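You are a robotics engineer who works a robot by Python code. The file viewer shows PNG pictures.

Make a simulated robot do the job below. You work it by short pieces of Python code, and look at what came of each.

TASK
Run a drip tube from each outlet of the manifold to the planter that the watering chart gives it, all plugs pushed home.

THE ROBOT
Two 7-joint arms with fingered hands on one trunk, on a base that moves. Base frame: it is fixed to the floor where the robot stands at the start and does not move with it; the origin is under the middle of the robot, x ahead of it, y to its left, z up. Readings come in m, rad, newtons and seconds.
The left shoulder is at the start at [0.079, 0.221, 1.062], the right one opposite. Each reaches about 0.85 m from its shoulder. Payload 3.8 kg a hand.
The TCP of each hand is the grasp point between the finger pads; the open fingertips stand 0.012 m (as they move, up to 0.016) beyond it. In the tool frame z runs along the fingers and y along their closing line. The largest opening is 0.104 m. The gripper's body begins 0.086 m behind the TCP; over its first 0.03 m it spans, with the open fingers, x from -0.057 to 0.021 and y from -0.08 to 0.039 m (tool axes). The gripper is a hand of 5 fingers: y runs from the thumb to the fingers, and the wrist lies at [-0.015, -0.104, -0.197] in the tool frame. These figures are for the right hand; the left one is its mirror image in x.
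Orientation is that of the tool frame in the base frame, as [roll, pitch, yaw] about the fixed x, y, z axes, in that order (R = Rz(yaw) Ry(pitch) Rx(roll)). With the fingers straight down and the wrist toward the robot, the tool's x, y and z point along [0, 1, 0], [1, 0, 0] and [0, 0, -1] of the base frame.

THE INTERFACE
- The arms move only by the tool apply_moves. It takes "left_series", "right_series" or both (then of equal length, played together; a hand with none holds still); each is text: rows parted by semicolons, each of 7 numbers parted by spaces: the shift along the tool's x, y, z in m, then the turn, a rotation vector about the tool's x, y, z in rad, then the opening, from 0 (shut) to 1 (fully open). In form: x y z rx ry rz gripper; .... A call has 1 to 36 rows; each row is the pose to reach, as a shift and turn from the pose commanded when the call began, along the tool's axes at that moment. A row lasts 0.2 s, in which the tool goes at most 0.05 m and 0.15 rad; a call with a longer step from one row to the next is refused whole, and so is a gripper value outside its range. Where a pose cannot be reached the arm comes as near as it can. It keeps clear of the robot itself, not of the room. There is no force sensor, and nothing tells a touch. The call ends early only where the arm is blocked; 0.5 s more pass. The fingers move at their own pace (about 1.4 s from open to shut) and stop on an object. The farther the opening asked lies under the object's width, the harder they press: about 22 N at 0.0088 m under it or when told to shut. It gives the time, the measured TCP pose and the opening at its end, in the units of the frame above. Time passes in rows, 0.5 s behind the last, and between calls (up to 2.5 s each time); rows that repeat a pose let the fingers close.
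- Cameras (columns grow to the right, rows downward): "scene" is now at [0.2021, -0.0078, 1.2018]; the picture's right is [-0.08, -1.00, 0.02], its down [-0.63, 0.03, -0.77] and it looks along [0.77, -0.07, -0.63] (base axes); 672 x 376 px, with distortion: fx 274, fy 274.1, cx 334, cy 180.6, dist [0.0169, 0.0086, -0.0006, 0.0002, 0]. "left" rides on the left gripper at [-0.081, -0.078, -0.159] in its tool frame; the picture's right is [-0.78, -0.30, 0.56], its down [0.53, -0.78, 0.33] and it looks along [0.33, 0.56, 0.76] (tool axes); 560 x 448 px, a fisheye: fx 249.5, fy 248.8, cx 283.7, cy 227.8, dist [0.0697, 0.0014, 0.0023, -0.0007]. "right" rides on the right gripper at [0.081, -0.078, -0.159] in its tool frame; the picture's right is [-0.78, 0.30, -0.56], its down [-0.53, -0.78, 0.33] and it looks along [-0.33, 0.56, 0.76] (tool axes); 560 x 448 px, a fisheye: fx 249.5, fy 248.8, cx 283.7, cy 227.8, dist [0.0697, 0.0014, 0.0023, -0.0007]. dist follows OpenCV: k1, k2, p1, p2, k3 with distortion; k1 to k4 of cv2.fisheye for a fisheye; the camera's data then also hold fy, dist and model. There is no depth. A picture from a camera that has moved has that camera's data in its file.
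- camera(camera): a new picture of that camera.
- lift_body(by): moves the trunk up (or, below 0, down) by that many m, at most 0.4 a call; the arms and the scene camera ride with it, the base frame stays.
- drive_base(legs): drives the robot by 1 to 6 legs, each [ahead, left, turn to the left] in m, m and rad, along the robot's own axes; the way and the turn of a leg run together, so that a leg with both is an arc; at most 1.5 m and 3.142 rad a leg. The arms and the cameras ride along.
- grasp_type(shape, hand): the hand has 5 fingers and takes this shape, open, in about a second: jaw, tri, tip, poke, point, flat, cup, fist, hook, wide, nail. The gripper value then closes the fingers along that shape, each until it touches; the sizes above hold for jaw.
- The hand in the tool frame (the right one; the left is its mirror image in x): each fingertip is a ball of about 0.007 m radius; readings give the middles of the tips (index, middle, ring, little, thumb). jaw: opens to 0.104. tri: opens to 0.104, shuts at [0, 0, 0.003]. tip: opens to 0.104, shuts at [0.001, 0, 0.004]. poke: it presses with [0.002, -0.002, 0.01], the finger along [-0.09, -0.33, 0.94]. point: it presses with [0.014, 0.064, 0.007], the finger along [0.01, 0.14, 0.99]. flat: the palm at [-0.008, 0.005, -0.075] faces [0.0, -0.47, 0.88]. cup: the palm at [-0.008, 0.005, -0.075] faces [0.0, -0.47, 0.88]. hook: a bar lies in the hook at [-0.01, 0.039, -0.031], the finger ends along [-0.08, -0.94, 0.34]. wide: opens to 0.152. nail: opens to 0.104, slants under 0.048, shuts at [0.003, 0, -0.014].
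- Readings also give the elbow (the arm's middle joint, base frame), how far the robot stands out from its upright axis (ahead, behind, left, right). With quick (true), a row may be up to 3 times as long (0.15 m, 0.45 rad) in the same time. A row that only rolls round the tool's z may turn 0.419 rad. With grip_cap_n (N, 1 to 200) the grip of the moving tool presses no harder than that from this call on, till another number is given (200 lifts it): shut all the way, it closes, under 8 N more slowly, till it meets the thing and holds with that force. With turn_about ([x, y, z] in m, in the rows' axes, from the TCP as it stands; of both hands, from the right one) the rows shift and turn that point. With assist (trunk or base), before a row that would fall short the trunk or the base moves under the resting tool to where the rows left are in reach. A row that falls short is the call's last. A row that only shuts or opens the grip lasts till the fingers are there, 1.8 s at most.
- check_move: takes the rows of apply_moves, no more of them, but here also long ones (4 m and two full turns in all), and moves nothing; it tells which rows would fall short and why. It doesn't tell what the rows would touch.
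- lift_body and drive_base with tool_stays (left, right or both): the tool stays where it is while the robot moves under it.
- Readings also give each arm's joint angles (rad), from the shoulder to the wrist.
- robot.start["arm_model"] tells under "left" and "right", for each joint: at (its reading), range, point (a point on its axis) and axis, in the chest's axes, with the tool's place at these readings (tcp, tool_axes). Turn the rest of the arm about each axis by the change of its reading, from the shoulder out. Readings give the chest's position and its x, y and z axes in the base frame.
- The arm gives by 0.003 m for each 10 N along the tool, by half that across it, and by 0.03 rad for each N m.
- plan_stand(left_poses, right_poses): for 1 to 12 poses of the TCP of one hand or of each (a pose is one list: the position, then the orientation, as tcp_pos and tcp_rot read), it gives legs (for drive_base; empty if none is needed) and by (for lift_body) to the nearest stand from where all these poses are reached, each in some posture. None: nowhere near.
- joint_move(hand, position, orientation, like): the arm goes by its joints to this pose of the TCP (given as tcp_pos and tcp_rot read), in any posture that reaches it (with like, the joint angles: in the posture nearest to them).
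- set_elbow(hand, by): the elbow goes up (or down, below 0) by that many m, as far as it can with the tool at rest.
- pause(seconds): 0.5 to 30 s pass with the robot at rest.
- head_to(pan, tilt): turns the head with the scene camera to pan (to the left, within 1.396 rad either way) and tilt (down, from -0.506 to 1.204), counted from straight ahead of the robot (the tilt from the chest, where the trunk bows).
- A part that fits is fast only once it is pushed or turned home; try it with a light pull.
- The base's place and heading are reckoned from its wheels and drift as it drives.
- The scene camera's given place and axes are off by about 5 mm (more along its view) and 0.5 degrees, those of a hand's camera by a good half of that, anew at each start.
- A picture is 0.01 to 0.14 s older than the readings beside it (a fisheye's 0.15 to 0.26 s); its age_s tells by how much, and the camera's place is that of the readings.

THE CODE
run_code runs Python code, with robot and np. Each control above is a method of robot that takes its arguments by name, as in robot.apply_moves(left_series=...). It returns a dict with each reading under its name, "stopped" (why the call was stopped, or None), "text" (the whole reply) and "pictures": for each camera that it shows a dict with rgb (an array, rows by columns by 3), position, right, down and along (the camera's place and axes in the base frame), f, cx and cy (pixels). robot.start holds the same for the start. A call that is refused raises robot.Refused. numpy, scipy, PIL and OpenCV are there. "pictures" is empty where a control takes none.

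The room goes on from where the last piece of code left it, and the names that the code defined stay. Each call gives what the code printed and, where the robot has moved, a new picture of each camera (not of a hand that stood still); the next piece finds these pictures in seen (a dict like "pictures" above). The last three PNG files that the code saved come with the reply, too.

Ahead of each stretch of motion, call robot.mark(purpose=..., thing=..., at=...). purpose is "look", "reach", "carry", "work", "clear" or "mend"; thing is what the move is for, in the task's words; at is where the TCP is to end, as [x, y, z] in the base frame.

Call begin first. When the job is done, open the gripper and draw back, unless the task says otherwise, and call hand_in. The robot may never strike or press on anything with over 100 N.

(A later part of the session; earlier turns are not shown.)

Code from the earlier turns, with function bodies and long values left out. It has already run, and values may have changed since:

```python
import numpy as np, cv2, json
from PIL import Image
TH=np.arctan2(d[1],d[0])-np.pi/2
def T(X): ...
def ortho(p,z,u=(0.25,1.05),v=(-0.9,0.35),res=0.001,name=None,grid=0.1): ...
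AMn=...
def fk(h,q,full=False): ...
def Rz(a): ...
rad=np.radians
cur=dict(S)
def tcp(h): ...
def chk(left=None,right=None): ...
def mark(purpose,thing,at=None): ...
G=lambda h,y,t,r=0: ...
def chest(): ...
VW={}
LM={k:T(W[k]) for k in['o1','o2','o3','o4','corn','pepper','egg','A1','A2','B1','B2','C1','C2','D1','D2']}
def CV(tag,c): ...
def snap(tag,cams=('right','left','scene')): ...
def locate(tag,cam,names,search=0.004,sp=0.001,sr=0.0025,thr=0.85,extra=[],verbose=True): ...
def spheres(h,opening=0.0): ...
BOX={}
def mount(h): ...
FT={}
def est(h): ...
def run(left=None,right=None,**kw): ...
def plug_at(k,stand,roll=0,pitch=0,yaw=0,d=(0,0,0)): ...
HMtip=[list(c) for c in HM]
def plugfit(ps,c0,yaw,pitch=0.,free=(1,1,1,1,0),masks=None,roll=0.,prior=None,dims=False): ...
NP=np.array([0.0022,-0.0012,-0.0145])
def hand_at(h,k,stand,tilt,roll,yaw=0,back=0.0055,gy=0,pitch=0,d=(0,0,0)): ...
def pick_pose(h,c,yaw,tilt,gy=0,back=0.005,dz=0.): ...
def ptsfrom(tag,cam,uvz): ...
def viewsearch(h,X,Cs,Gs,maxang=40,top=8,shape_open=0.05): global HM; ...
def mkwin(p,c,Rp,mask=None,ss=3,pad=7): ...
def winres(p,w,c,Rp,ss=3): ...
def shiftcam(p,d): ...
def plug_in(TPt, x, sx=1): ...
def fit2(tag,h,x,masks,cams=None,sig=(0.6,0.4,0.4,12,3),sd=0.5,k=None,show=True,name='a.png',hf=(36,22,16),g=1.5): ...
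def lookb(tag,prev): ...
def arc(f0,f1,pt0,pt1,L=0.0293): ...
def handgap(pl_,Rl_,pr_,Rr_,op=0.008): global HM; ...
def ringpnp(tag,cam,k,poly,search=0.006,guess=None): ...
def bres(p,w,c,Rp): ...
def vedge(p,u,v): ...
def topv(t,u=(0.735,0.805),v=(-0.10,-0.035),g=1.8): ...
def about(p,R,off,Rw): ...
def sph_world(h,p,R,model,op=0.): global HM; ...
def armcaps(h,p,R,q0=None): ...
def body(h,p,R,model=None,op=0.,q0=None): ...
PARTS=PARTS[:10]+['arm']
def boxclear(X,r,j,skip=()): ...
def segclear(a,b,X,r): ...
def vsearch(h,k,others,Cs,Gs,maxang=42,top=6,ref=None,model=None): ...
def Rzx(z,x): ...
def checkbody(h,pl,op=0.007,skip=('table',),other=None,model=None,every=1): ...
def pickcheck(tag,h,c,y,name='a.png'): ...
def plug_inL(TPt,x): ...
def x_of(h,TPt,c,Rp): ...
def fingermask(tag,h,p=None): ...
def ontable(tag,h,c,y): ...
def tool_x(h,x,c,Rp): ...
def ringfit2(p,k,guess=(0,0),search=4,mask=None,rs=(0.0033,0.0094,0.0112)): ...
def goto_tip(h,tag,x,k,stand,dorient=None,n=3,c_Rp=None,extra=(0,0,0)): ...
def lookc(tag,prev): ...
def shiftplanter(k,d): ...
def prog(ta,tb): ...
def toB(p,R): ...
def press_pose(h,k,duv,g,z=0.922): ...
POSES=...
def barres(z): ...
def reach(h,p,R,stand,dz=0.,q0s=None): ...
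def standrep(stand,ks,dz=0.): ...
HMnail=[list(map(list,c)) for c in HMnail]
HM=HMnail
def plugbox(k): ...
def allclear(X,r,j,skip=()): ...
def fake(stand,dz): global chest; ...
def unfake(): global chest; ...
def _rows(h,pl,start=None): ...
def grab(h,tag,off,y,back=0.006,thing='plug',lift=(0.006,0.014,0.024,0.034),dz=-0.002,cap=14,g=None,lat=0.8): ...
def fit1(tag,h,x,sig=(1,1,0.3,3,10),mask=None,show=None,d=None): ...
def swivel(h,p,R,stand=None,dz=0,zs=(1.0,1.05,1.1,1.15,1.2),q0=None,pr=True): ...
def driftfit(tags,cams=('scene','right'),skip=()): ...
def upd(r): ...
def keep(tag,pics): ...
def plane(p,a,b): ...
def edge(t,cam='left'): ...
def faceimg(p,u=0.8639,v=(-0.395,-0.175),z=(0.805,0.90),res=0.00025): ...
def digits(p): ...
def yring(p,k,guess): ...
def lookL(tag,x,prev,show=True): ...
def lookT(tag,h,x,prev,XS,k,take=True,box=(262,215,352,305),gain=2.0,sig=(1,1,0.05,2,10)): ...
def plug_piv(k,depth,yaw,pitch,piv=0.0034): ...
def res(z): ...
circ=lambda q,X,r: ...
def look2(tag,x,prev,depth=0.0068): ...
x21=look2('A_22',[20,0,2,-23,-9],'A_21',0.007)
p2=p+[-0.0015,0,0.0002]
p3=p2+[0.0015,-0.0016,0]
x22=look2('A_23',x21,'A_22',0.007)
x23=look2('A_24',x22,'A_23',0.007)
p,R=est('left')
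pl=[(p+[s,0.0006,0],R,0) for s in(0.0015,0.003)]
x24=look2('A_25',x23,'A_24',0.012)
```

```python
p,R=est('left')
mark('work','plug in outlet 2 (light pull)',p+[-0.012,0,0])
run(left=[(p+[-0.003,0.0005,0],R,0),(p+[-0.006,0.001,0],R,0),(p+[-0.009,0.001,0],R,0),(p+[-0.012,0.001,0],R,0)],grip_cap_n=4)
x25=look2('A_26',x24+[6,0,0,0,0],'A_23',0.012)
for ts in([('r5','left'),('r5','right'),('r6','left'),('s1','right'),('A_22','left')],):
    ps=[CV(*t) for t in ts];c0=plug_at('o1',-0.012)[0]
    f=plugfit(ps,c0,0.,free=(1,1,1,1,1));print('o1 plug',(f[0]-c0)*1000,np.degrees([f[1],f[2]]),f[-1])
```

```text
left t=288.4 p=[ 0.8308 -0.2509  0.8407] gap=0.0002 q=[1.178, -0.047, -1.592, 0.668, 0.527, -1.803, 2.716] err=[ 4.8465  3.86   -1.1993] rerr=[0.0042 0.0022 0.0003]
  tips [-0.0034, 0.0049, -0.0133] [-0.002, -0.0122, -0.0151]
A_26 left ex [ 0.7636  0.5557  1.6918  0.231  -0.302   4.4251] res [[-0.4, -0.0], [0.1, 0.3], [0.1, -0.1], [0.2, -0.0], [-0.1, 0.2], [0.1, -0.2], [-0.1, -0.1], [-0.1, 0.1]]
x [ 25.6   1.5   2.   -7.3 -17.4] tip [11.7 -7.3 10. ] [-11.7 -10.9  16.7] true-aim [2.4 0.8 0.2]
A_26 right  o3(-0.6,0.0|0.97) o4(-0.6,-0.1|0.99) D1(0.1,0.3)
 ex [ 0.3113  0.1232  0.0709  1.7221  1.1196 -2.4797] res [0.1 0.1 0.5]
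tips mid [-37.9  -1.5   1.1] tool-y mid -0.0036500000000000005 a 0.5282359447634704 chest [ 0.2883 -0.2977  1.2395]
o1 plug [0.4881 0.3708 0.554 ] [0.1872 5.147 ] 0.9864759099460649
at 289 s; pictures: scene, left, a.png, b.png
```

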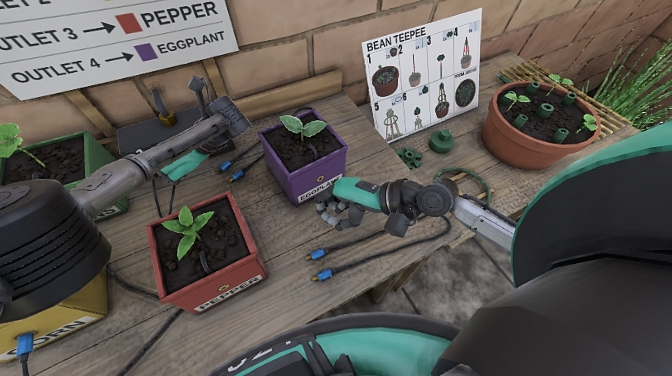

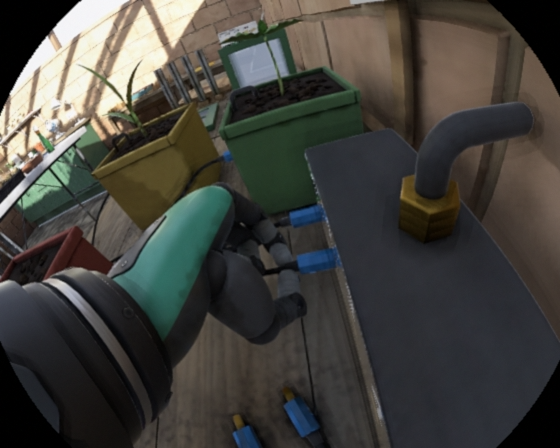

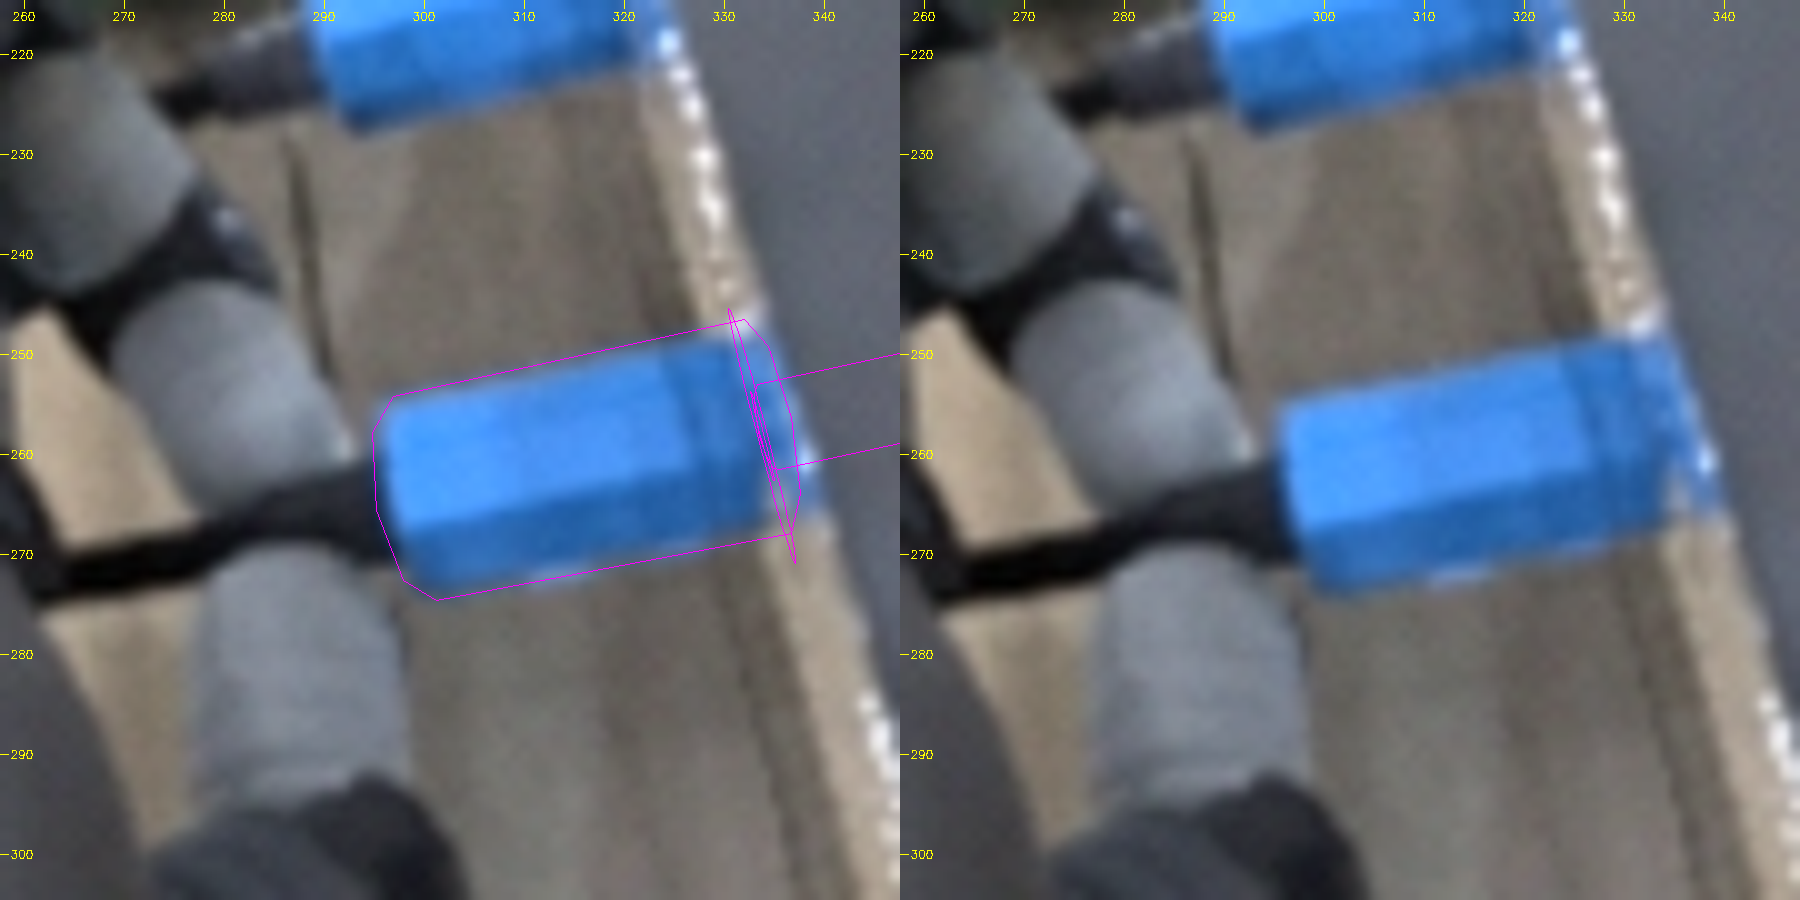

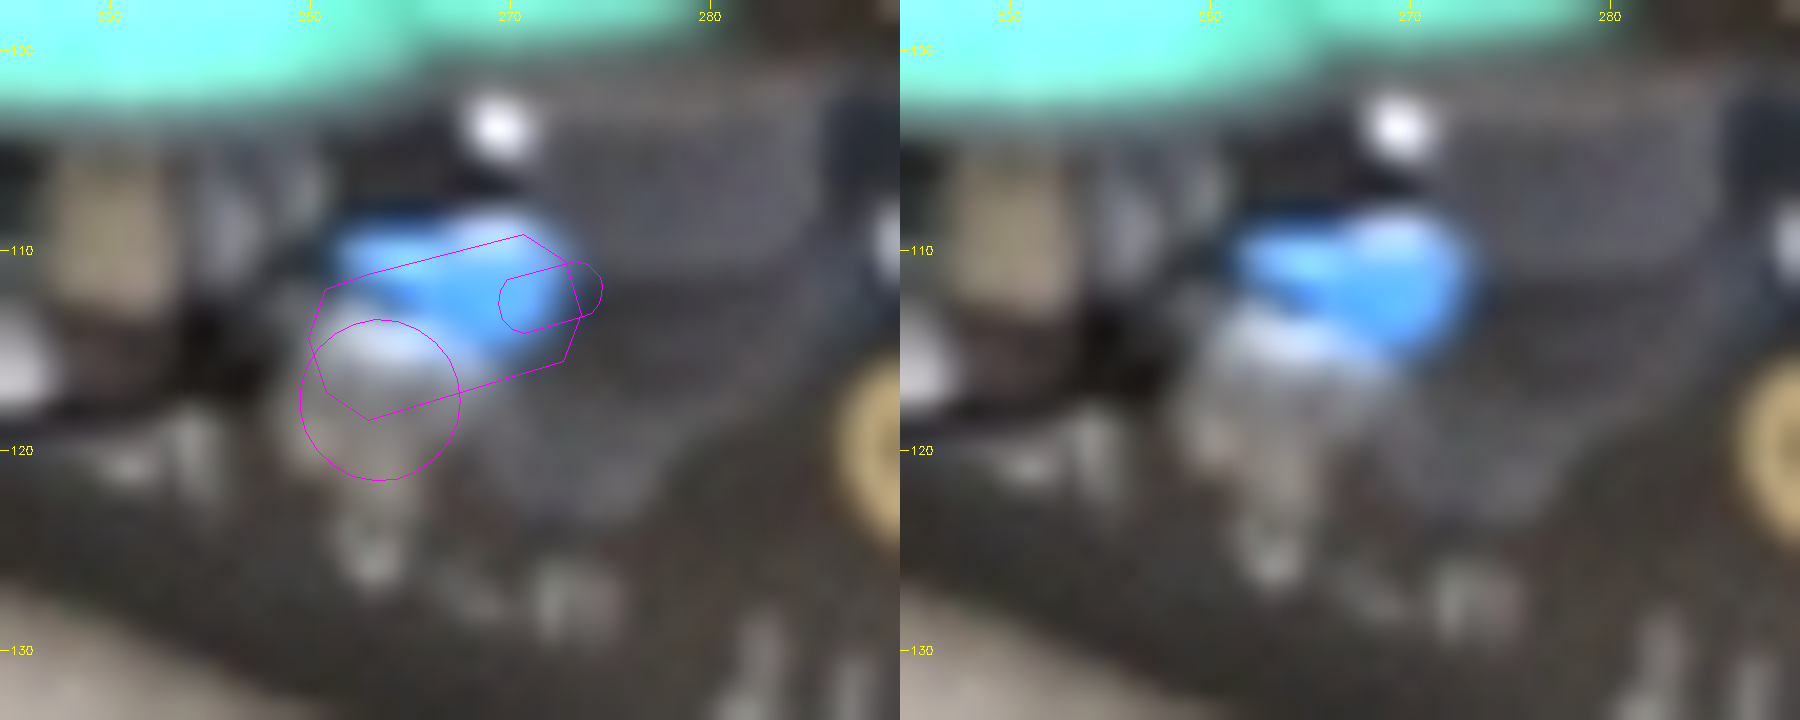

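```python
BOX['p_o2']=plugbox('o2');BOX['t_o2']=(np.array([0.805,-0.257,0.850]),np.array([0.03,0.003,0.007]),0.)
BOX['man']=(np.array([0.9030,-0.2844,0.849]),np.array([0.039,0.106,0.048]),0.0)
BOX['wall']=(np.array([1.0,-0.2,1.0]),np.array([0.055,1.2,0.6]),0)
def pickbest(h,c,yaw,tilts=(6,12,18,24),gys=(-8,0,8),rolls=(0,5),skip=('table','t_o2','t_o1','pepperplant','eggplant'),op=0.011):
    best=(-1,)
    for t in tilts:
        for gy in gys:
            for ro in rolls:
                R=G(h,yaw+gy,t,ro*(1 if h=='right' else -1));p=np.array(c)-Rz(rad(yaw))[:,0]*0.006-R@(NP*[1 if h=='right' else -1,1,1]);b=boxclear(*sph_world(h,p,R,HMnail,op),skip=skip)
                sc=min(b[0],0.006)+t*1e-4-abs(gy)*1e-4-ro*1e-4
                if sc>best[0]: best=(sc,b,t,gy,ro)
    return best
for yaw in(105,120,135):
    print('heading',yaw,' u=',*['%5.2f '%u for u in np.arange(0.68,0.83,0.02)])
    for v in np.arange(-0.28,-0.42,-0.02):
        print('v=%.2f        '%v,*['%3d/%-2d'%(round(b[1][0]*1000),b[2]) for b in [pickbest('right',[u,v,0.8086],yaw) for u in np.arange(0.68,0.83,0.02)]])
print(pickbest('right',[0.816,-0.354,0.8086],113));print(pickbest('right',[0.7765,-0.372,0.8086],113))
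locate('s1','right',['o2','o3','o4','egg','C1','C2'],verbose=False)
Image.fromarray(ortho(CV('s1','right'),0.805,(0.40,1.0),(-0.85,-0.1),0.0006,grid=0.05)).save('a.png')
```

```text
heading 105  u=  0.68   0.70   0.72   0.74   0.76   0.78   0.80   0.82 
v=-0.28         -18/24  -1/24   9/24  11/24  22/24  10/24   6/24 -10/6 
v=-0.30         -12/24   8/24  11/24  18/24  17/24  16/24   6/24 -10/6 
v=-0.32         -12/24   6/24   8/24   7/24  16/18  15/18   6/18 -10/6 
v=-0.34           4/12   8/18  17/12  15/12  13/12  12/12   7/12 -10/6 
v=-0.36          13/6   14/6   12/6   10/6    9/6    7/6    5/6  -10/6 
v=-0.38           5/6    3/6    2/6    0/6   -2/6   -4/6   -5/6  -12/6 
v=-0.40         -14/6  -16/6  -18/6  -20/6  -21/6  -22/6  -24/6  -12/24
heading 120  u=  0.68   0.70   0.72   0.74   0.76   0.78   0.80   0.82 
v=-0.28          -4/24  10/24  21/24  21/24  20/24   5/24   3/24 -12/6 
v=-0.30          -4/24   9/24   7/24   6/24  13/24  12/24   7/12 -12/6 
v=-0.32          -3/24   8/18   7/18  13/18  12/18  10/18   7/12 -12/6 
v=-0.34           7/12  13/12  11/12  10/12   8/12   6/12   8/6  -12/6 
v=-0.36           9/6    7/6    6/6    9/6    7/6    6/6    4/6  -14/18
v=-0.38          -5/6   -7/6   -8/6  -10/6  -12/6  -14/6   -6/24 -11/24
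v=-0.40         -24/6  -25/6  -26/6  -27/6  -28/6  -26/24  -7/24  -8/18
heading 135  u=  0.68   0.70   0.72   0.74   0.76   0.78   0.80   0.82 
v=-0.28           5/24  18/24  16/24  15/24  14/24   5/18  -8/6  -22/6 
v=-0.30           5/24  14/24  13/24  11/24  10/24   6/18  -2/6  -22/6 
v=-0.32           8/18  12/18  10/18   9/18   8/18   9/12  -2/6  -22/6 
v=-0.34           9/12   8/12   6/12   6/6   15/6   10/6   -2/6  -22/12
v=-0.36           6/6    5/6    3/6    1/6    0/6   -4/24  -7/18 -17/18
v=-0.38         -12/6  -13/6  -15/6  -17/6  -20/24   0/24  -4/24 -12/24
v=-0.40         -28/6  -28/6  -28/6  -28/6  -21/24  -2/24   5/24  -4/12
(-0.006500000000000001, (-0.0071, 'man', 'index'), 6, 0, 0)
(-0.0018999999999999998, (-0.0012, 'eggrim', 'wrist'), 6, -8, 5)
at 289 s; pictures: a.png
```

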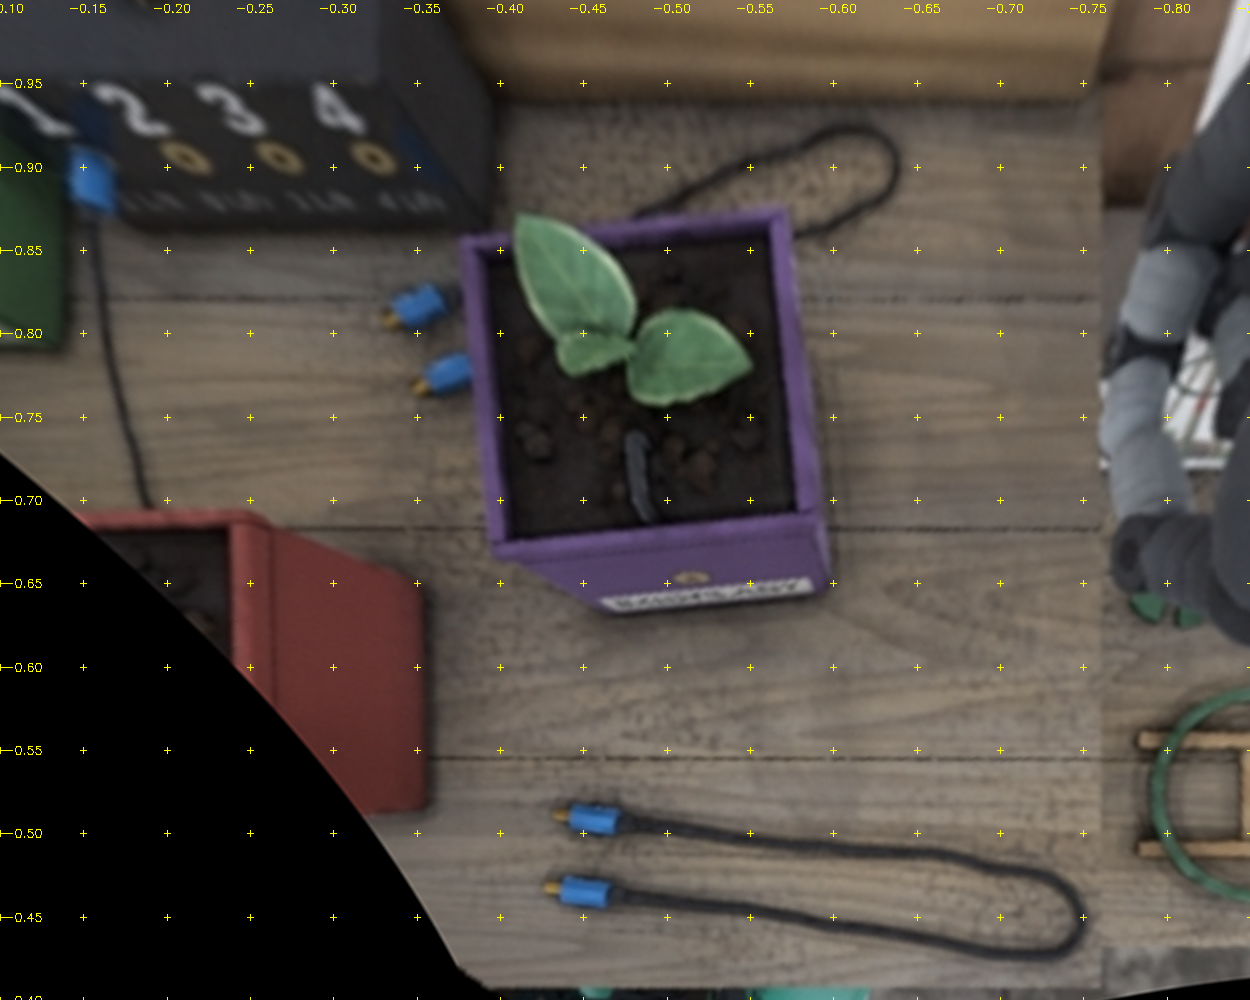

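```python
snap('n0');FT['n0']={x:np.array(cur[x+'_fingertips']) for x in('left','right')}
Image.fromarray(cv2.resize(VW['n0']['scene']['rgb'],None,fx=2.5,fy=2.5,interpolation=cv2.INTER_CUBIC)).save('a.png')
Image.fromarray(np.hstack([cv2.resize(VW['n0'][c]['rgb'],None,fx=1.6,fy=1.6,interpolation=cv2.INTER_CUBIC) for c in('left','right')])).save('b.png')
for h in('left','right'): print(h,np.round(tcp(h)[0],4),np.round(est(h)[0],4),np.round(T(cur[h+'_elbow']),3),np.round(cur[h+'_joint angles'],2))
print({k:(np.round(v[0],3).tolist(),np.round(v[1],3).tolist()) for k,v in BOX.items()})
```

```text
left [ 0.8308 -0.2509  0.8407] [ 0.8259 -0.2548  0.8419] [ 0.537 -0.192  1.112] [ 1.18 -0.05 -1.59  0.67  0.53 -1.8   2.72]
right [ 0.545  -0.494   0.8561] [ 0.545 -0.497  0.858] [ 0.135 -0.741  1.029] [-0.52  0.67 -0.05  2.25  1.11 -0.66 -0.14]
{'corn': ([0.65, -0.015, 0.862], [0.066, 0.066, 0.062]), 'cornrim': ([0.649, -0.015, 0.919], [0.07, 0.07, 0.007]), 'cornplant': ([0.665, -0.01, 0.98], [0.052, 0.022, 0.055]), 'pepper': ([0.581, -0.284, 0.862], [0.066, 0.066, 0.062]), 'pepperrim': ([0.581, -0.284, 0.919], [0.07, 0.07, 0.007]), 'pepperplant': ([0.58, -0.284, 0.965], [0.04, 0.04, 0.04]), 'egg': ([0.707, -0.523, 0.862], [0.066, 0.066, 0.062]), 'eggrim': ([0.707, -0.523, 0.919], [0.07, 0.07, 0.007]), 'eggplant': ([0.706, -0.524, 0.965], [0.04, 0.04, 0.04]), 'beans': ([0.861, -0.066, 0.862], [0.066, 0.066, 0.062]), 'beansrim': ([0.861, -0.066, 0.919], [0.07, 0.07, 0.007]), 'beansplant': ([0.861, -0.066, 0.993], [0.045, 0.025, 0.01]), 'man': ([0.903, -0.284, 0.849], [0.039, 0.106, 0.048]), 'valve': ([0.909, -0.284, 0.94], [0.015, 0.015, 0.04]), 'table': ([0.7, -0.2, 0.752], [0.29, 1.2, 0.05]), 'wall': ([1.0, -0.2, 1.0], [0.055, 1.2, 0.6]), 'frame': ([0.576, 0.454, 0.81], [0.12, 0.21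, 0.01]), 'frames': ([0.84, 0.5, 0.88], [0.08, 0.21, 0.1]), 'p_o1': ([0.848, -0.21, 0.854], [0.016, 0.006, 0.006]), 'p_beans': ([0.778, -0.066, 0.862], [0.016, 0.006, 0.006]), 'p_corn': ([0.553, -0.016, 0.862], [0.03, 0.007, 0.007]), 't_o1': ([0.805, -0.208, 0.848], [0.03, 0.003, 0.008]), 'p_o2': ([0.848, -0.26, 0.854], [0.016, 0.006, 0.006]), 't_o2': ([0.805, -0.257, 0.85], [0.03, 0.003, 0.007])}
at 292 s; pictures: a.png, b.png
```

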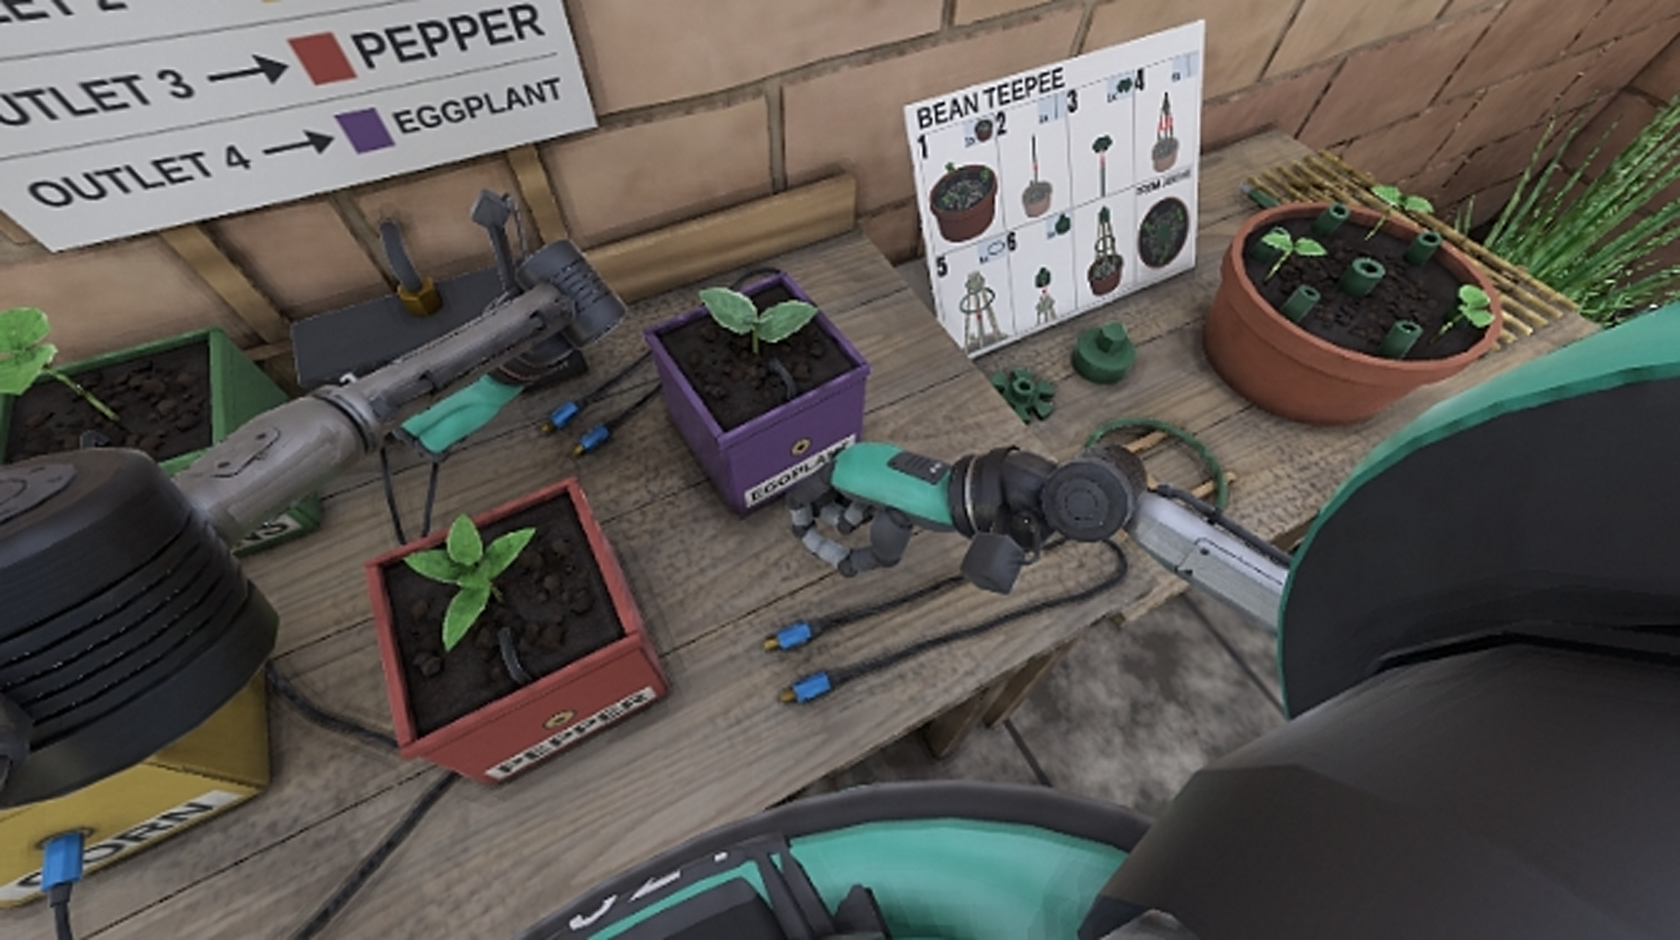

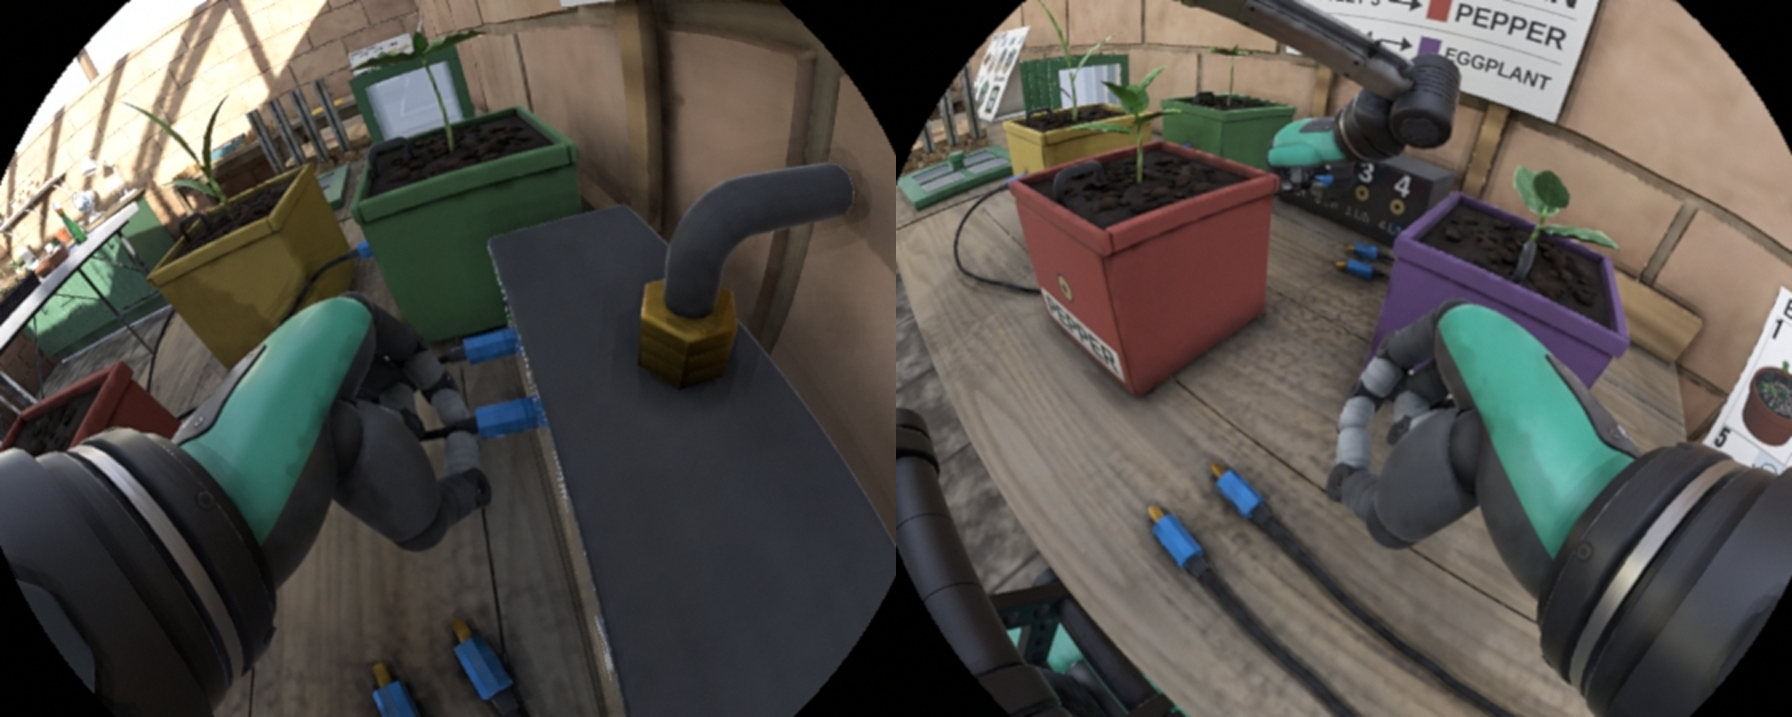

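```python
print(PARTS,NP)
print(np.round(spheres('right',0.0),4)[:60])
HMs=HM;HM=HMtip;print(np.round(spheres('right',0.003),4)[:60]);HM=HMs
```

```text
['index', 'thumb', 'middle', 'ring', 'little', 'palm', 'palm', 'palm', 'wrist', 'camera', 'arm'] [ 0.0022 -0.0012 -0.0145]
[[ 0.0026  0.013  -0.0135  0.007   0.    ]
 [ 0.0028  0.0215 -0.0152  0.0075  0.    ]
 [ 0.003   0.03   -0.0168  0.008   0.    ]
 [ 0.003   0.03   -0.0168  0.008   0.    ]
 [ 0.0045  0.0355 -0.0259  0.0085  0.    ]
 [ 0.006   0.041  -0.035   0.009   0.    ]
 [ 0.006   0.041  -0.035   0.009   0.    ]
 [ 0.0072  0.0382 -0.0442  0.0098  0.    ]
 [ 0.0085  0.0355 -0.0535  0.0105  0.    ]
 [ 0.0098  0.0328 -0.0628  0.0112  0.    ]
 [ 0.011   0.03   -0.072   0.012   0.    ]
 [ 0.002  -0.014  -0.015   0.008   1.    ]
 [ 0.001  -0.024  -0.0159  0.0085  1.    ]
 [ 0.     -0.034  -0.0168  0.009   1.    ]
 [ 0.     -0.034  -0.0168  0.009   1.    ]
 [-0.0002 -0.035  -0.026   0.0095  1.    ]
 [-0.0005 -0.036  -0.0351  0.01    1.    ]
 [-0.0008 -0.037  -0.0443  0.0105  1.    ]
 [-0.001  -0.038  -0.0534  0.011   1.    ]
 [-0.001  -0.038  -0.0534  0.011   1.    ]
 [ 0.0007 -0.0353 -0.0616  0.013   1.    ]
 [ 0.0023 -0.0327 -0.0698  0.015   1.    ]
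 [ 0.004  -0.03   -0.078   0.017   1.    ]
 [ 0.004  -0.03   -0.078   0.017   1.    ]
 [ 0.002  -0.03   -0.089   0.0175  1.    ]
 [ 0.     -0.03   -0.1     0.018   1.    ]
 [-0.01    0.03   -0.072   0.012   2.    ]
 [-0.0107  0.0295 -0.0625  0.0112  2.    ]
 [-0.0115  0.029  -0.053   0.0105  2.    ]
 [-0.0122  0.0285 -0.0435  0.0098  2.    ]
 [-0.013   0.028  -0.034   0.009   2.    ]
 [-0.013   0.028  -0.034   0.009   2.    ]
 [-0.0117  0.0198 -0.0342  0.0085  2.    ]
 [-0.0103  0.0117 -0.0344  0.008   2.    ]
 [-0.009   0.0035 -0.0346  0.0075  2.    ]
 [-0.009   0.0035 -0.0346  0.0075  2.    ]
 [-0.0085 -0.0002 -0.0458  0.0072  2.    ]
 [-0.008  -0.004  -0.057   0.007   2.    ]
 [-0.028   0.027  -0.075   0.012   3.    ]
 [-0.028   0.024  -0.0655  0.0112  3.    ]
 [-0.028   0.021  -0.056   0.0105  3.    ]
 [-0.028   0.018  -0.0465  0.0098  3.    ]
 [-0.028   0.015  -0.037   0.009   3.    ]
 [-0.028   0.015  -0.037   0.009   3.    ]
 [-0.027   0.0045 -0.042   0.0085  3.    ]
 [-0.026  -0.006  -0.047   0.008   3.    ]
 [-0.026  -0.006  -0.047   0.008   3.    ]
 [-0.0255 -0.0062 -0.0555  0.0075  3.    ]
 [-0.025  -0.0065 -0.064   0.007   3.    ]
 [-0.046   0.02   -0.08    0.012   4.    ]
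 [-0.0455  0.0175 -0.0713  0.0112  4.    ]
 [-0.045   0.015  -0.0625  0.0105  4.    ]
 [-0.0445  0.0125 -0.0538  0.0098  4.    ]
 [-0.044   0.01   -0.045   0.009   4.    ]
 [-0.044   0.01   -0.045   0.009   4.    ]
 [-0.042   0.001  -0.0485  0.0085  4.    ]
 [-0.04   -0.008  -0.052   0.008   4.    ]
 [-0.04   -0.008  -0.052   0.008   4.    ]
 [-0.0378 -0.0075 -0.0605  0.0075  4.    ]
 [-0.0355 -0.007  -0.069   0.007   4.    ]]
[[ 0.      0.0133  0.0034  0.007   0.    ]
 [ 0.001   0.0188 -0.0038  0.0075  0.    ]
 [ 0.002   0.0244 -0.011   0.008   0.    ]
 [ 0.002   0.0244 -0.011   0.008   0.    ]
 [ 0.0035  0.029  -0.019   0.0085  0.    ]
 [ 0.005   0.0336 -0.027   0.009   0.    ]
 [ 0.005   0.0336 -0.027   0.009   0.    ]
 [ 0.0062  0.0329 -0.036   0.0096  0.    ]
 [ 0.0074  0.0322 -0.045   0.0102  0.    ]
 [ 0.0086  0.0315 -0.054   0.0108  0.    ]
 [ 0.0098  0.0307 -0.063   0.0114  0.    ]
 [ 0.011   0.03   -0.072   0.012   0.    ]
 [ 0.0007 -0.015   0.002   0.008   1.    ]
 [ 0.0004 -0.0207 -0.008   0.0085  1.    ]
 [ 0.     -0.0264 -0.018   0.009   1.    ]
 [ 0.     -0.0264 -0.018   0.009   1.    ]
 [ 0.0003 -0.0291 -0.028   0.0097  1.    ]
 [ 0.0007 -0.0318 -0.038   0.0103  1.    ]
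 [ 0.001  -0.0345 -0.048   0.011   1.    ]
 [ 0.001  -0.0345 -0.048   0.011   1.    ]
 [ 0.002  -0.0325 -0.058   0.013   1.    ]
 [ 0.003  -0.0306 -0.068   0.015   1.    ]
 [ 0.004  -0.0286 -0.078   0.017   1.    ]
 [ 0.004  -0.0286 -0.078   0.017   1.    ]
 [ 0.002  -0.0293 -0.089   0.0175  1.    ]
 [ 0.     -0.03   -0.1     0.018   1.    ]
 [-0.01    0.03   -0.072   0.012   2.    ]
 [-0.0106  0.0296 -0.0634  0.0114  2.    ]
 [-0.0112  0.0292 -0.0548  0.0108  2.    ]
 [-0.0118  0.0288 -0.0462  0.0102  2.    ]
 [-0.0124  0.0284 -0.0376  0.0096  2.    ]
 [-0.013   0.028  -0.029   0.009   2.    ]
 [-0.013   0.028  -0.029   0.009   2.    ]
 [-0.0117  0.0198 -0.0292  0.0085  2.    ]
 [-0.0103  0.0117 -0.0294  0.008   2.    ]
 [-0.009   0.0035 -0.0296  0.0075  2.    ]
 [-0.009   0.0035 -0.0296  0.0075  2.    ]
 [-0.0085 -0.0002 -0.0383  0.0072  2.    ]
 [-0.008  -0.004  -0.047   0.007   2.    ]
 [-0.028   0.027  -0.075   0.012   3.    ]
 [-0.028   0.0246 -0.0664  0.0114  3.    ]
 [-0.028   0.0222 -0.0578  0.0108  3.    ]
 [-0.028   0.0198 -0.0492  0.0102  3.    ]
 [-0.028   0.0174 -0.0406  0.0096  3.    ]
 [-0.028   0.015  -0.032   0.009   3.    ]
 [-0.028   0.015  -0.032   0.009   3.    ]
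 [-0.027   0.0045 -0.037   0.0085  3.    ]
 [-0.026  -0.006  -0.042   0.008   3.    ]
 [-0.026  -0.006  -0.042   0.008   3.    ]
 [-0.0255 -0.0062 -0.053   0.0075  3.    ]
 [-0.025  -0.0065 -0.064   0.007   3.    ]
 [-0.046   0.02   -0.08    0.012   4.    ]
 [-0.0456  0.018  -0.072   0.0114  4.    ]
 [-0.0452  0.016  -0.064   0.0108  4.    ]
 [-0.0448  0.014  -0.056   0.0102  4.    ]
 [-0.0444  0.012  -0.048   0.0096  4.    ]
 [-0.044   0.01   -0.04    0.009   4.    ]
 [-0.044   0.01   -0.04    0.009   4.    ]
 [-0.042   0.001  -0.0435  0.0085  4.    ]
 [-0.04   -0.008  -0.047   0.008   4.    ]]
at 292 s; pictures: none, as the robot has not moved
```

```python
print(POSES.keys())
x,y,hd=cur['robot x, y, heading'];ST=(*T([x,y,0])[:2],np.degrees(hd-TH));print(ST,chest()[0])
locate('n0','right',['o3','o4','pepper','C1','C2','D1','D2'])
locate('n0','scene',['egg','pepper','C1','C2','D1','D2'])
cs={}
for k in('C1','C2'):
    f=plugfit([CV('n0','right'),CV('n0','scene')],LM[k],rad(82),free=(1,1,0,1,0));cs[k]=f[:2];print(k,np.round(f[0],4),np.degrees(f[1]),f[-1])
def pr(h,name,p,R,op=0.007,skip=('table',),other=None,q0=None):
    X,r,j,q,e=body(h,p,R,None,op,q0);pc,Rc=chest();a=fk(h,q,True)[2]
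    print(name,np.round(p,3),np.round(q,2),'e%.3f'%e,'sw %.2f'%np.linalg.norm(a[5]-a[1]),'el',np.round(Rc@a[3]+pc,2),allclear(X,r,j,skip)[:2],'' if other is None else round((np.linalg.norm(X[:,None]-other[0][None],axis=2)-r[:,None]-other[1]).min(),3));return X,r,j,q,e
print(AMn['right']['rng'])
for t,ro in((22,0),(22,14),(22,25),(22,35),(16,25)):
    for s in(0.02,-0.012): pr('right','egg %d %d'%(t,ro),*hand_at('right','egg',s,t,ro))
for yw in(-8,17,150,160,172): pr('right','part %d'%yw,np.array([0.487,-0.445,0.797]),G('right',yw,4,0),op=0)
pr('right','pick',*pick_pose('right',[0.535,-0.462,0.8086],rad(74),22))
```

```text
dict_keys(['Lo2', 'Ro3', 'Ro4', 'Rpep', 'Regg', 'RC1', 'RC2', 'RD1', 'RD2', 'Lpep', 'Legg'])
(np.float64(0.23895063937673383), np.float64(-0.3493795693776869), np.float64(-4.4980912233353925)) [ 0.2252 -0.3479  1.2395]
n0 right  o3(-0.5,0.1|0.97) o4(-0.5,-0.0|0.99) pepper(-0.2,0.6|0.93) C1(-0.4,-0.5) C2(0.1,-0.8) D1(0.1,0.3) D2(-0.7,0.2)
 ex [-0.1051 -1.0281  0.6521  1.3506  0.9501 -1.0324] res [0.  0.1 0.2 0.1 0.3 0.6 0.2]
n0 scene  egg(0.2,0.0|0.91) C1(-0.2,0.1) C2(-0.1,0.2) D1(0.0,0.2) D2(0.3,0.4)
 ex [-0.1103 -0.1176  0.0995  0.0474 -0.6727  0.514 ] res [0.1 0.2 0.1 0.1 0.2]
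C1 [ 0.5081 -0.4588  0.8088] 82.8767656044426 0.6820525369369789
C2 [ 0.4651 -0.4534  0.8086] 82.90485540680433 0.819909565729415
[[-1.1519  2.9671]
 [-0.4014  2.5656]
 [-2.5656  2.5656]
 [ 0.0349  2.5133]
 [-2.8623  2.8623]
 [-2.0071  2.0071]
 [-3.002   3.002 ]]
egg 22 0 [ 0.592 -0.535  0.848] [-0.39 -0.4  -0.33  2.14 -1.12 -1.35  1.59] e0.000 sw 0.35 el [ 0.17 -0.44  0.99] [(0.0446, 'egg', 'index'), (0.0479, 'eggrim', 'index')] 
egg 22 0 [ 0.624 -0.532  0.848] [-0.26 -0.4  -0.29  2.04 -1.09 -1.39  1.59] e0.000 sw 0.38 el [ 0.2  -0.45  0.98] [(0.0126, 'egg', 'index'), (0.0165, 'eggrim', 'index')] 
egg 22 14 [ 0.592 -0.531  0.848] [-0.35 -0.4  -0.23  2.23 -0.81 -1.43  1.48] e0.000 sw 0.33 el [ 0.18 -0.45  0.98] [(0.0446, 'egg', 'index'), (0.0495, 'eggrim', 'index')] 
egg 22 14 [ 0.624 -0.528  0.848] [-0.22 -0.4  -0.2   2.13 -0.8  -1.46  1.49] e0.000 sw 0.35 el [ 0.21 -0.45  0.97] [(0.0126, 'egg', 'index'), (0.018, 'eggrim', 'index')] 
egg 22 25 [ 0.591 -0.529  0.849] [-0.31 -0.4  -0.12  2.27 -0.56 -1.52  1.42] e0.000 sw 0.32 el [ 0.19 -0.45  0.98] [(0.0446, 'egg', 'index'), (0.0508, 'eggrim', 'thumb')] 
egg 22 25 [ 0.623 -0.526  0.849] [-0.18 -0.4  -0.09  2.16 -0.56 -1.54  1.43] e0.000 sw 0.34 el [ 0.22 -0.45  0.97] [(0.0126, 'egg', 'index'), (0.02, 'eggrim', 'palm')] 
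egg 22 35 [ 0.591 -0.526  0.85 ] [-0.26 -0.4  -0.    2.27 -0.34 -1.6   1.38] e0.000 sw 0.32 el [ 0.2  -0.45  0.97] [(0.0446, 'egg', 'index'), (0.049, 'eggrim', 'thumb')] 
egg 22 35 [ 0.623 -0.524  0.85 ] [-0.14 -0.38  0.01  2.17 -0.34 -1.62  1.41] e0.000 sw 0.34 el [ 0.23 -0.46  0.97] [(0.0126, 'egg', 'index'), (0.0195, 'eggrim', 'thumb')] 
egg 16 25 [ 0.59  -0.529  0.848] [-0.23 -0.4  -0.1   2.23 -0.58 -1.64  1.35] e0.000 sw 0.33 el [ 0.21 -0.45  0.97] [(0.0399, 'eggplant', 'camera'), (0.0444, 'egg', 'index')] 
egg 16 25 [ 0.622 -0.526  0.848] [-0.11 -0.4  -0.07  2.12 -0.58 -1.65  1.36] e0.000 sw 0.36 el [ 0.24 -0.45  0.97] [(0.0124, 'egg', 'index'), (0.0138, 'eggrim', 'palm')] 
part -8 [ 0.487 -0.445  0.797] [-0.42 -0.4  -0.55  1.92 -1.21 -1.81  1.88] e0.000 sw 0.41 el [ 0.16 -0.44  0.99] [(0.0145, 'pepperrim', 'wrist'), (0.02, 'pepper', 'wrist')] 
part 17 [ 0.487 -0.445  0.797] [-0.63 -0.4  -0.57  2.05 -1.28 -1.44  1.53] e0.000 sw 0.37 el [ 0.11 -0.43  1.02] [(-0.0045, 'pepperplant', 'camera'), (0.0225, 'pepperrim', 'camera')] 
part 150 [ 0.487 -0.445  0.797] [-0.18  0.76 -0.54  2.24  0.76 -1.   -0.38] e0.000 sw 0.32 el [ 0.21 -0.76  1.02] [(0.0491, 'pepper', 'index'), (0.0643, 'pepperrim', 'index')] 
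part 160 [ 0.487 -0.445  0.797] [-0.06  0.81 -0.61  2.2   0.92 -1.02 -0.54] e0.000 sw 0.34 el [ 0.23 -0.77  1.02] [(0.0484, 'pepper', 'index'), (0.0645, 'pepperrim', 'index')] 
part 172 [ 0.487 -0.445  0.797] [ 0.07  0.82 -0.69  2.14  1.08 -1.09 -0.74] e0.000 sw 0.35 el [ 0.26 -0.77  1.02] [(0.0504, 'pepper', 'index'), (0.065, 'pepperrim', 'middle')] 
pick [ 0.536 -0.464  0.794] [-0.64 -0.01 -0.21  2.27 -0.05 -0.86  0.46] e0.000 sw 0.32 el [ 0.08 -0.55  0.99] [(0.0508, 'egg', 'index'), (0.0747, 'eggrim', 'index')]
at 292 s; pictures: none, as the robot has not moved
```

```python
print({k:(v[0],np.round(v[1][0],3)) for k,v in POSES.items()})
pk=pick_pose('right',[0.535,-0.462,0.8086],rad(74),22)
for t,ro in((22,14),(22,25),(22,35)):
    p,R=hand_at('right','egg',0.015,t,ro);print(t,ro)
    swivel('right',p,R,zs=(0.9,0.95,1.0,1.05,1.1),q0=[-0.2,0.2,0.3,2.2,-0.3,-1.6,1.3])
    chk(right=[(np.array([0.487,-0.445,0.797]),G('right',160,4,0),0),(*pk,0),(pk[0]+[0,0,0.04],pk[1],0),(p,R,0),(*hand_at('right','egg',-0.014,t,ro),0)])
```

```text
{'Lo2': ('left', array([ 0.852, -0.257,  0.84 ])), 'Ro3': ('right', array([ 0.851, -0.305,  0.841])), 'Ro4': ('right', array([ 0.851, -0.354,  0.841])), 'Rpep': ('right', array([ 0.474, -0.281,  0.848])), 'Regg': ('right', array([ 0.612, -0.527,  0.849])), 'RC1': ('right', array([ 0.509, -0.458,  0.795])), 'RC2': ('right', array([ 0.466, -0.453,  0.795])), 'RD1': ('right', array([ 0.818, -0.355,  0.792])), 'RD2': ('right', array([ 0.778, -0.372,  0.792])), 'Lpep': ('left', array([ 0.552, -0.249,  0.908])), 'Legg': ('left', array([ 0.675, -0.493,  0.909]))}
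22 14
0.9 [ 0.208 -0.585  0.947] [-0.17  0.1  -0.41  2.21 -0.49 -1.73  1.86] e 0.0000 [(0.1204, 'pepperplant', 'arm'), (0.1214, 'eggplant', 'arm')]
0.95 [ 0.195 -0.544  0.95 ] [-0.23 -0.05 -0.34  2.21 -0.6  -1.66  1.74] e 0.0000 [(0.1204, 'pepperplant', 'arm'), (0.1214, 'eggplant', 'arm')]
1.0 [ 0.185 -0.41   1.   ] [-0.36 -0.54 -0.18  2.21 -0.87 -1.34  1.39] e 0.0000 [(0.1204, 'pepperplant', 'arm'), (0.1214, 'eggplant', 'arm')]
1.05 [ 0.202 -0.35   1.05 ] [-0.42 -0.83 -0.1   2.21 -0.98 -1.13  1.23] e 0.0000 [(0.1204, 'pepperplant', 'arm'), (0.1214, 'eggplant', 'arm')]
1.1 [ 0.226 -0.313  1.1  ] [-0.44 -1.07 -0.03  2.21 -1.05 -0.95  1.09] e 0.0000 [(0.1205, 'pepperplant', 'arm'), (0.1214, 'eggplant', 'arm')]
every row is in reach
right fingertips at the last pose, as now bent (base frame): [[0.717, -0.401, 0.861], [0.691, -0.413, 0.898], [0.673, -0.416, 0.898], [0.66, -0.418, 0.899], [0.712, -0.395, 0.864]]
22 25
0.9 [ 0.202 -0.581  0.948] [-0.19  0.07 -0.27  2.25 -0.27 -1.7   1.82] e 0.0000 [(0.1205, 'eggplant', 'arm'), (0.1355, 'eggrim', 'arm')]
0.95 [ 0.212 -0.618  0.95 ] [-0.15  0.2  -0.33  2.25 -0.18 -1.73  1.94] e 0.0000 [(0.1205, 'eggplant', 'arm'), (0.1355, 'eggrim', 'arm')]
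1.0 [ 0.274 -0.742  1.   ] [ 0.12  0.67 -0.64  2.25  0.2  -1.72  2.43] e 0.0000 [(0.1205, 'eggplant', 'arm'), (0.1355, 'eggrim', 'arm')]
1.05 [ 0.318 -0.786  1.05 ] [ 0.4   0.88 -0.95  2.25  0.38 -1.65  2.68] e 0.0000 [(0.1205, 'eggplant', 'arm'), (0.1355, 'eggrim', 'arm')]
1.1 [ 0.358 -0.806  1.1  ] [ 0.77  0.98 -1.33  2.25  0.52 -1.55  2.87] e 0.0000 [(0.1205, 'eggplant', 'arm'), (0.1355, 'eggrim', 'arm')]
every row is in reach
right fingertips at the last pose, as now bent (base frame): [[0.717, -0.401, 0.86], [0.692, -0.419, 0.896], [0.675, -0.422, 0.896], [0.662, -0.425, 0.897], [0.712, -0.395, 0.864]]
22 35
0.9 [ 0.2   -0.575  0.948] [-0.21  0.04 -0.15  2.26 -0.07 -1.69  1.78] e 0.0000 [(0.1181, 'eggplant', 'arm'), (0.1365, 'eggrim', 'arm')]
0.95 [ 0.198 -0.539  0.95 ] [-0.22 -0.09 -0.11  2.26 -0.15 -1.67  1.66] e 0.0000 [(0.1181, 'eggplant', 'arm'), (0.1365, 'eggrim', 'arm')]
1.0 [ 0.222 -0.401  1.   ] [-0.23 -0.62  0.09  2.26 -0.46 -1.52  1.2 ] e 0.0000 [(0.1181, 'eggplant', 'arm'), (0.1365, 'eggrim', 'arm')]
1.05 [ 0.252 -0.345  1.05 ] [-0.17 -0.91  0.23  2.26 -0.6  -1.39  0.97] e 0.0000 [(0.1181, 'eggplant', 'arm'), (0.1365, 'eggrim', 'arm')]
1.1 [ 0.284 -0.314  1.1  ] [-0.02 -1.13  0.45  2.26 -0.68 -1.26  0.79] e 0.0000 [(0.1182, 'eggplant', 'arm'), (0.1365, 'eggrim', 'arm')]
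every row is in reach
right fingertips at the last pose, as now bent (base frame): [[0.717, -0.4, 0.859], [0.694, -0.425, 0.893], [0.676, -0.428, 0.893], [0.663, -0.431, 0.895], [0.712, -0.396, 0.865]]
at 297 s; pictures: scene
```

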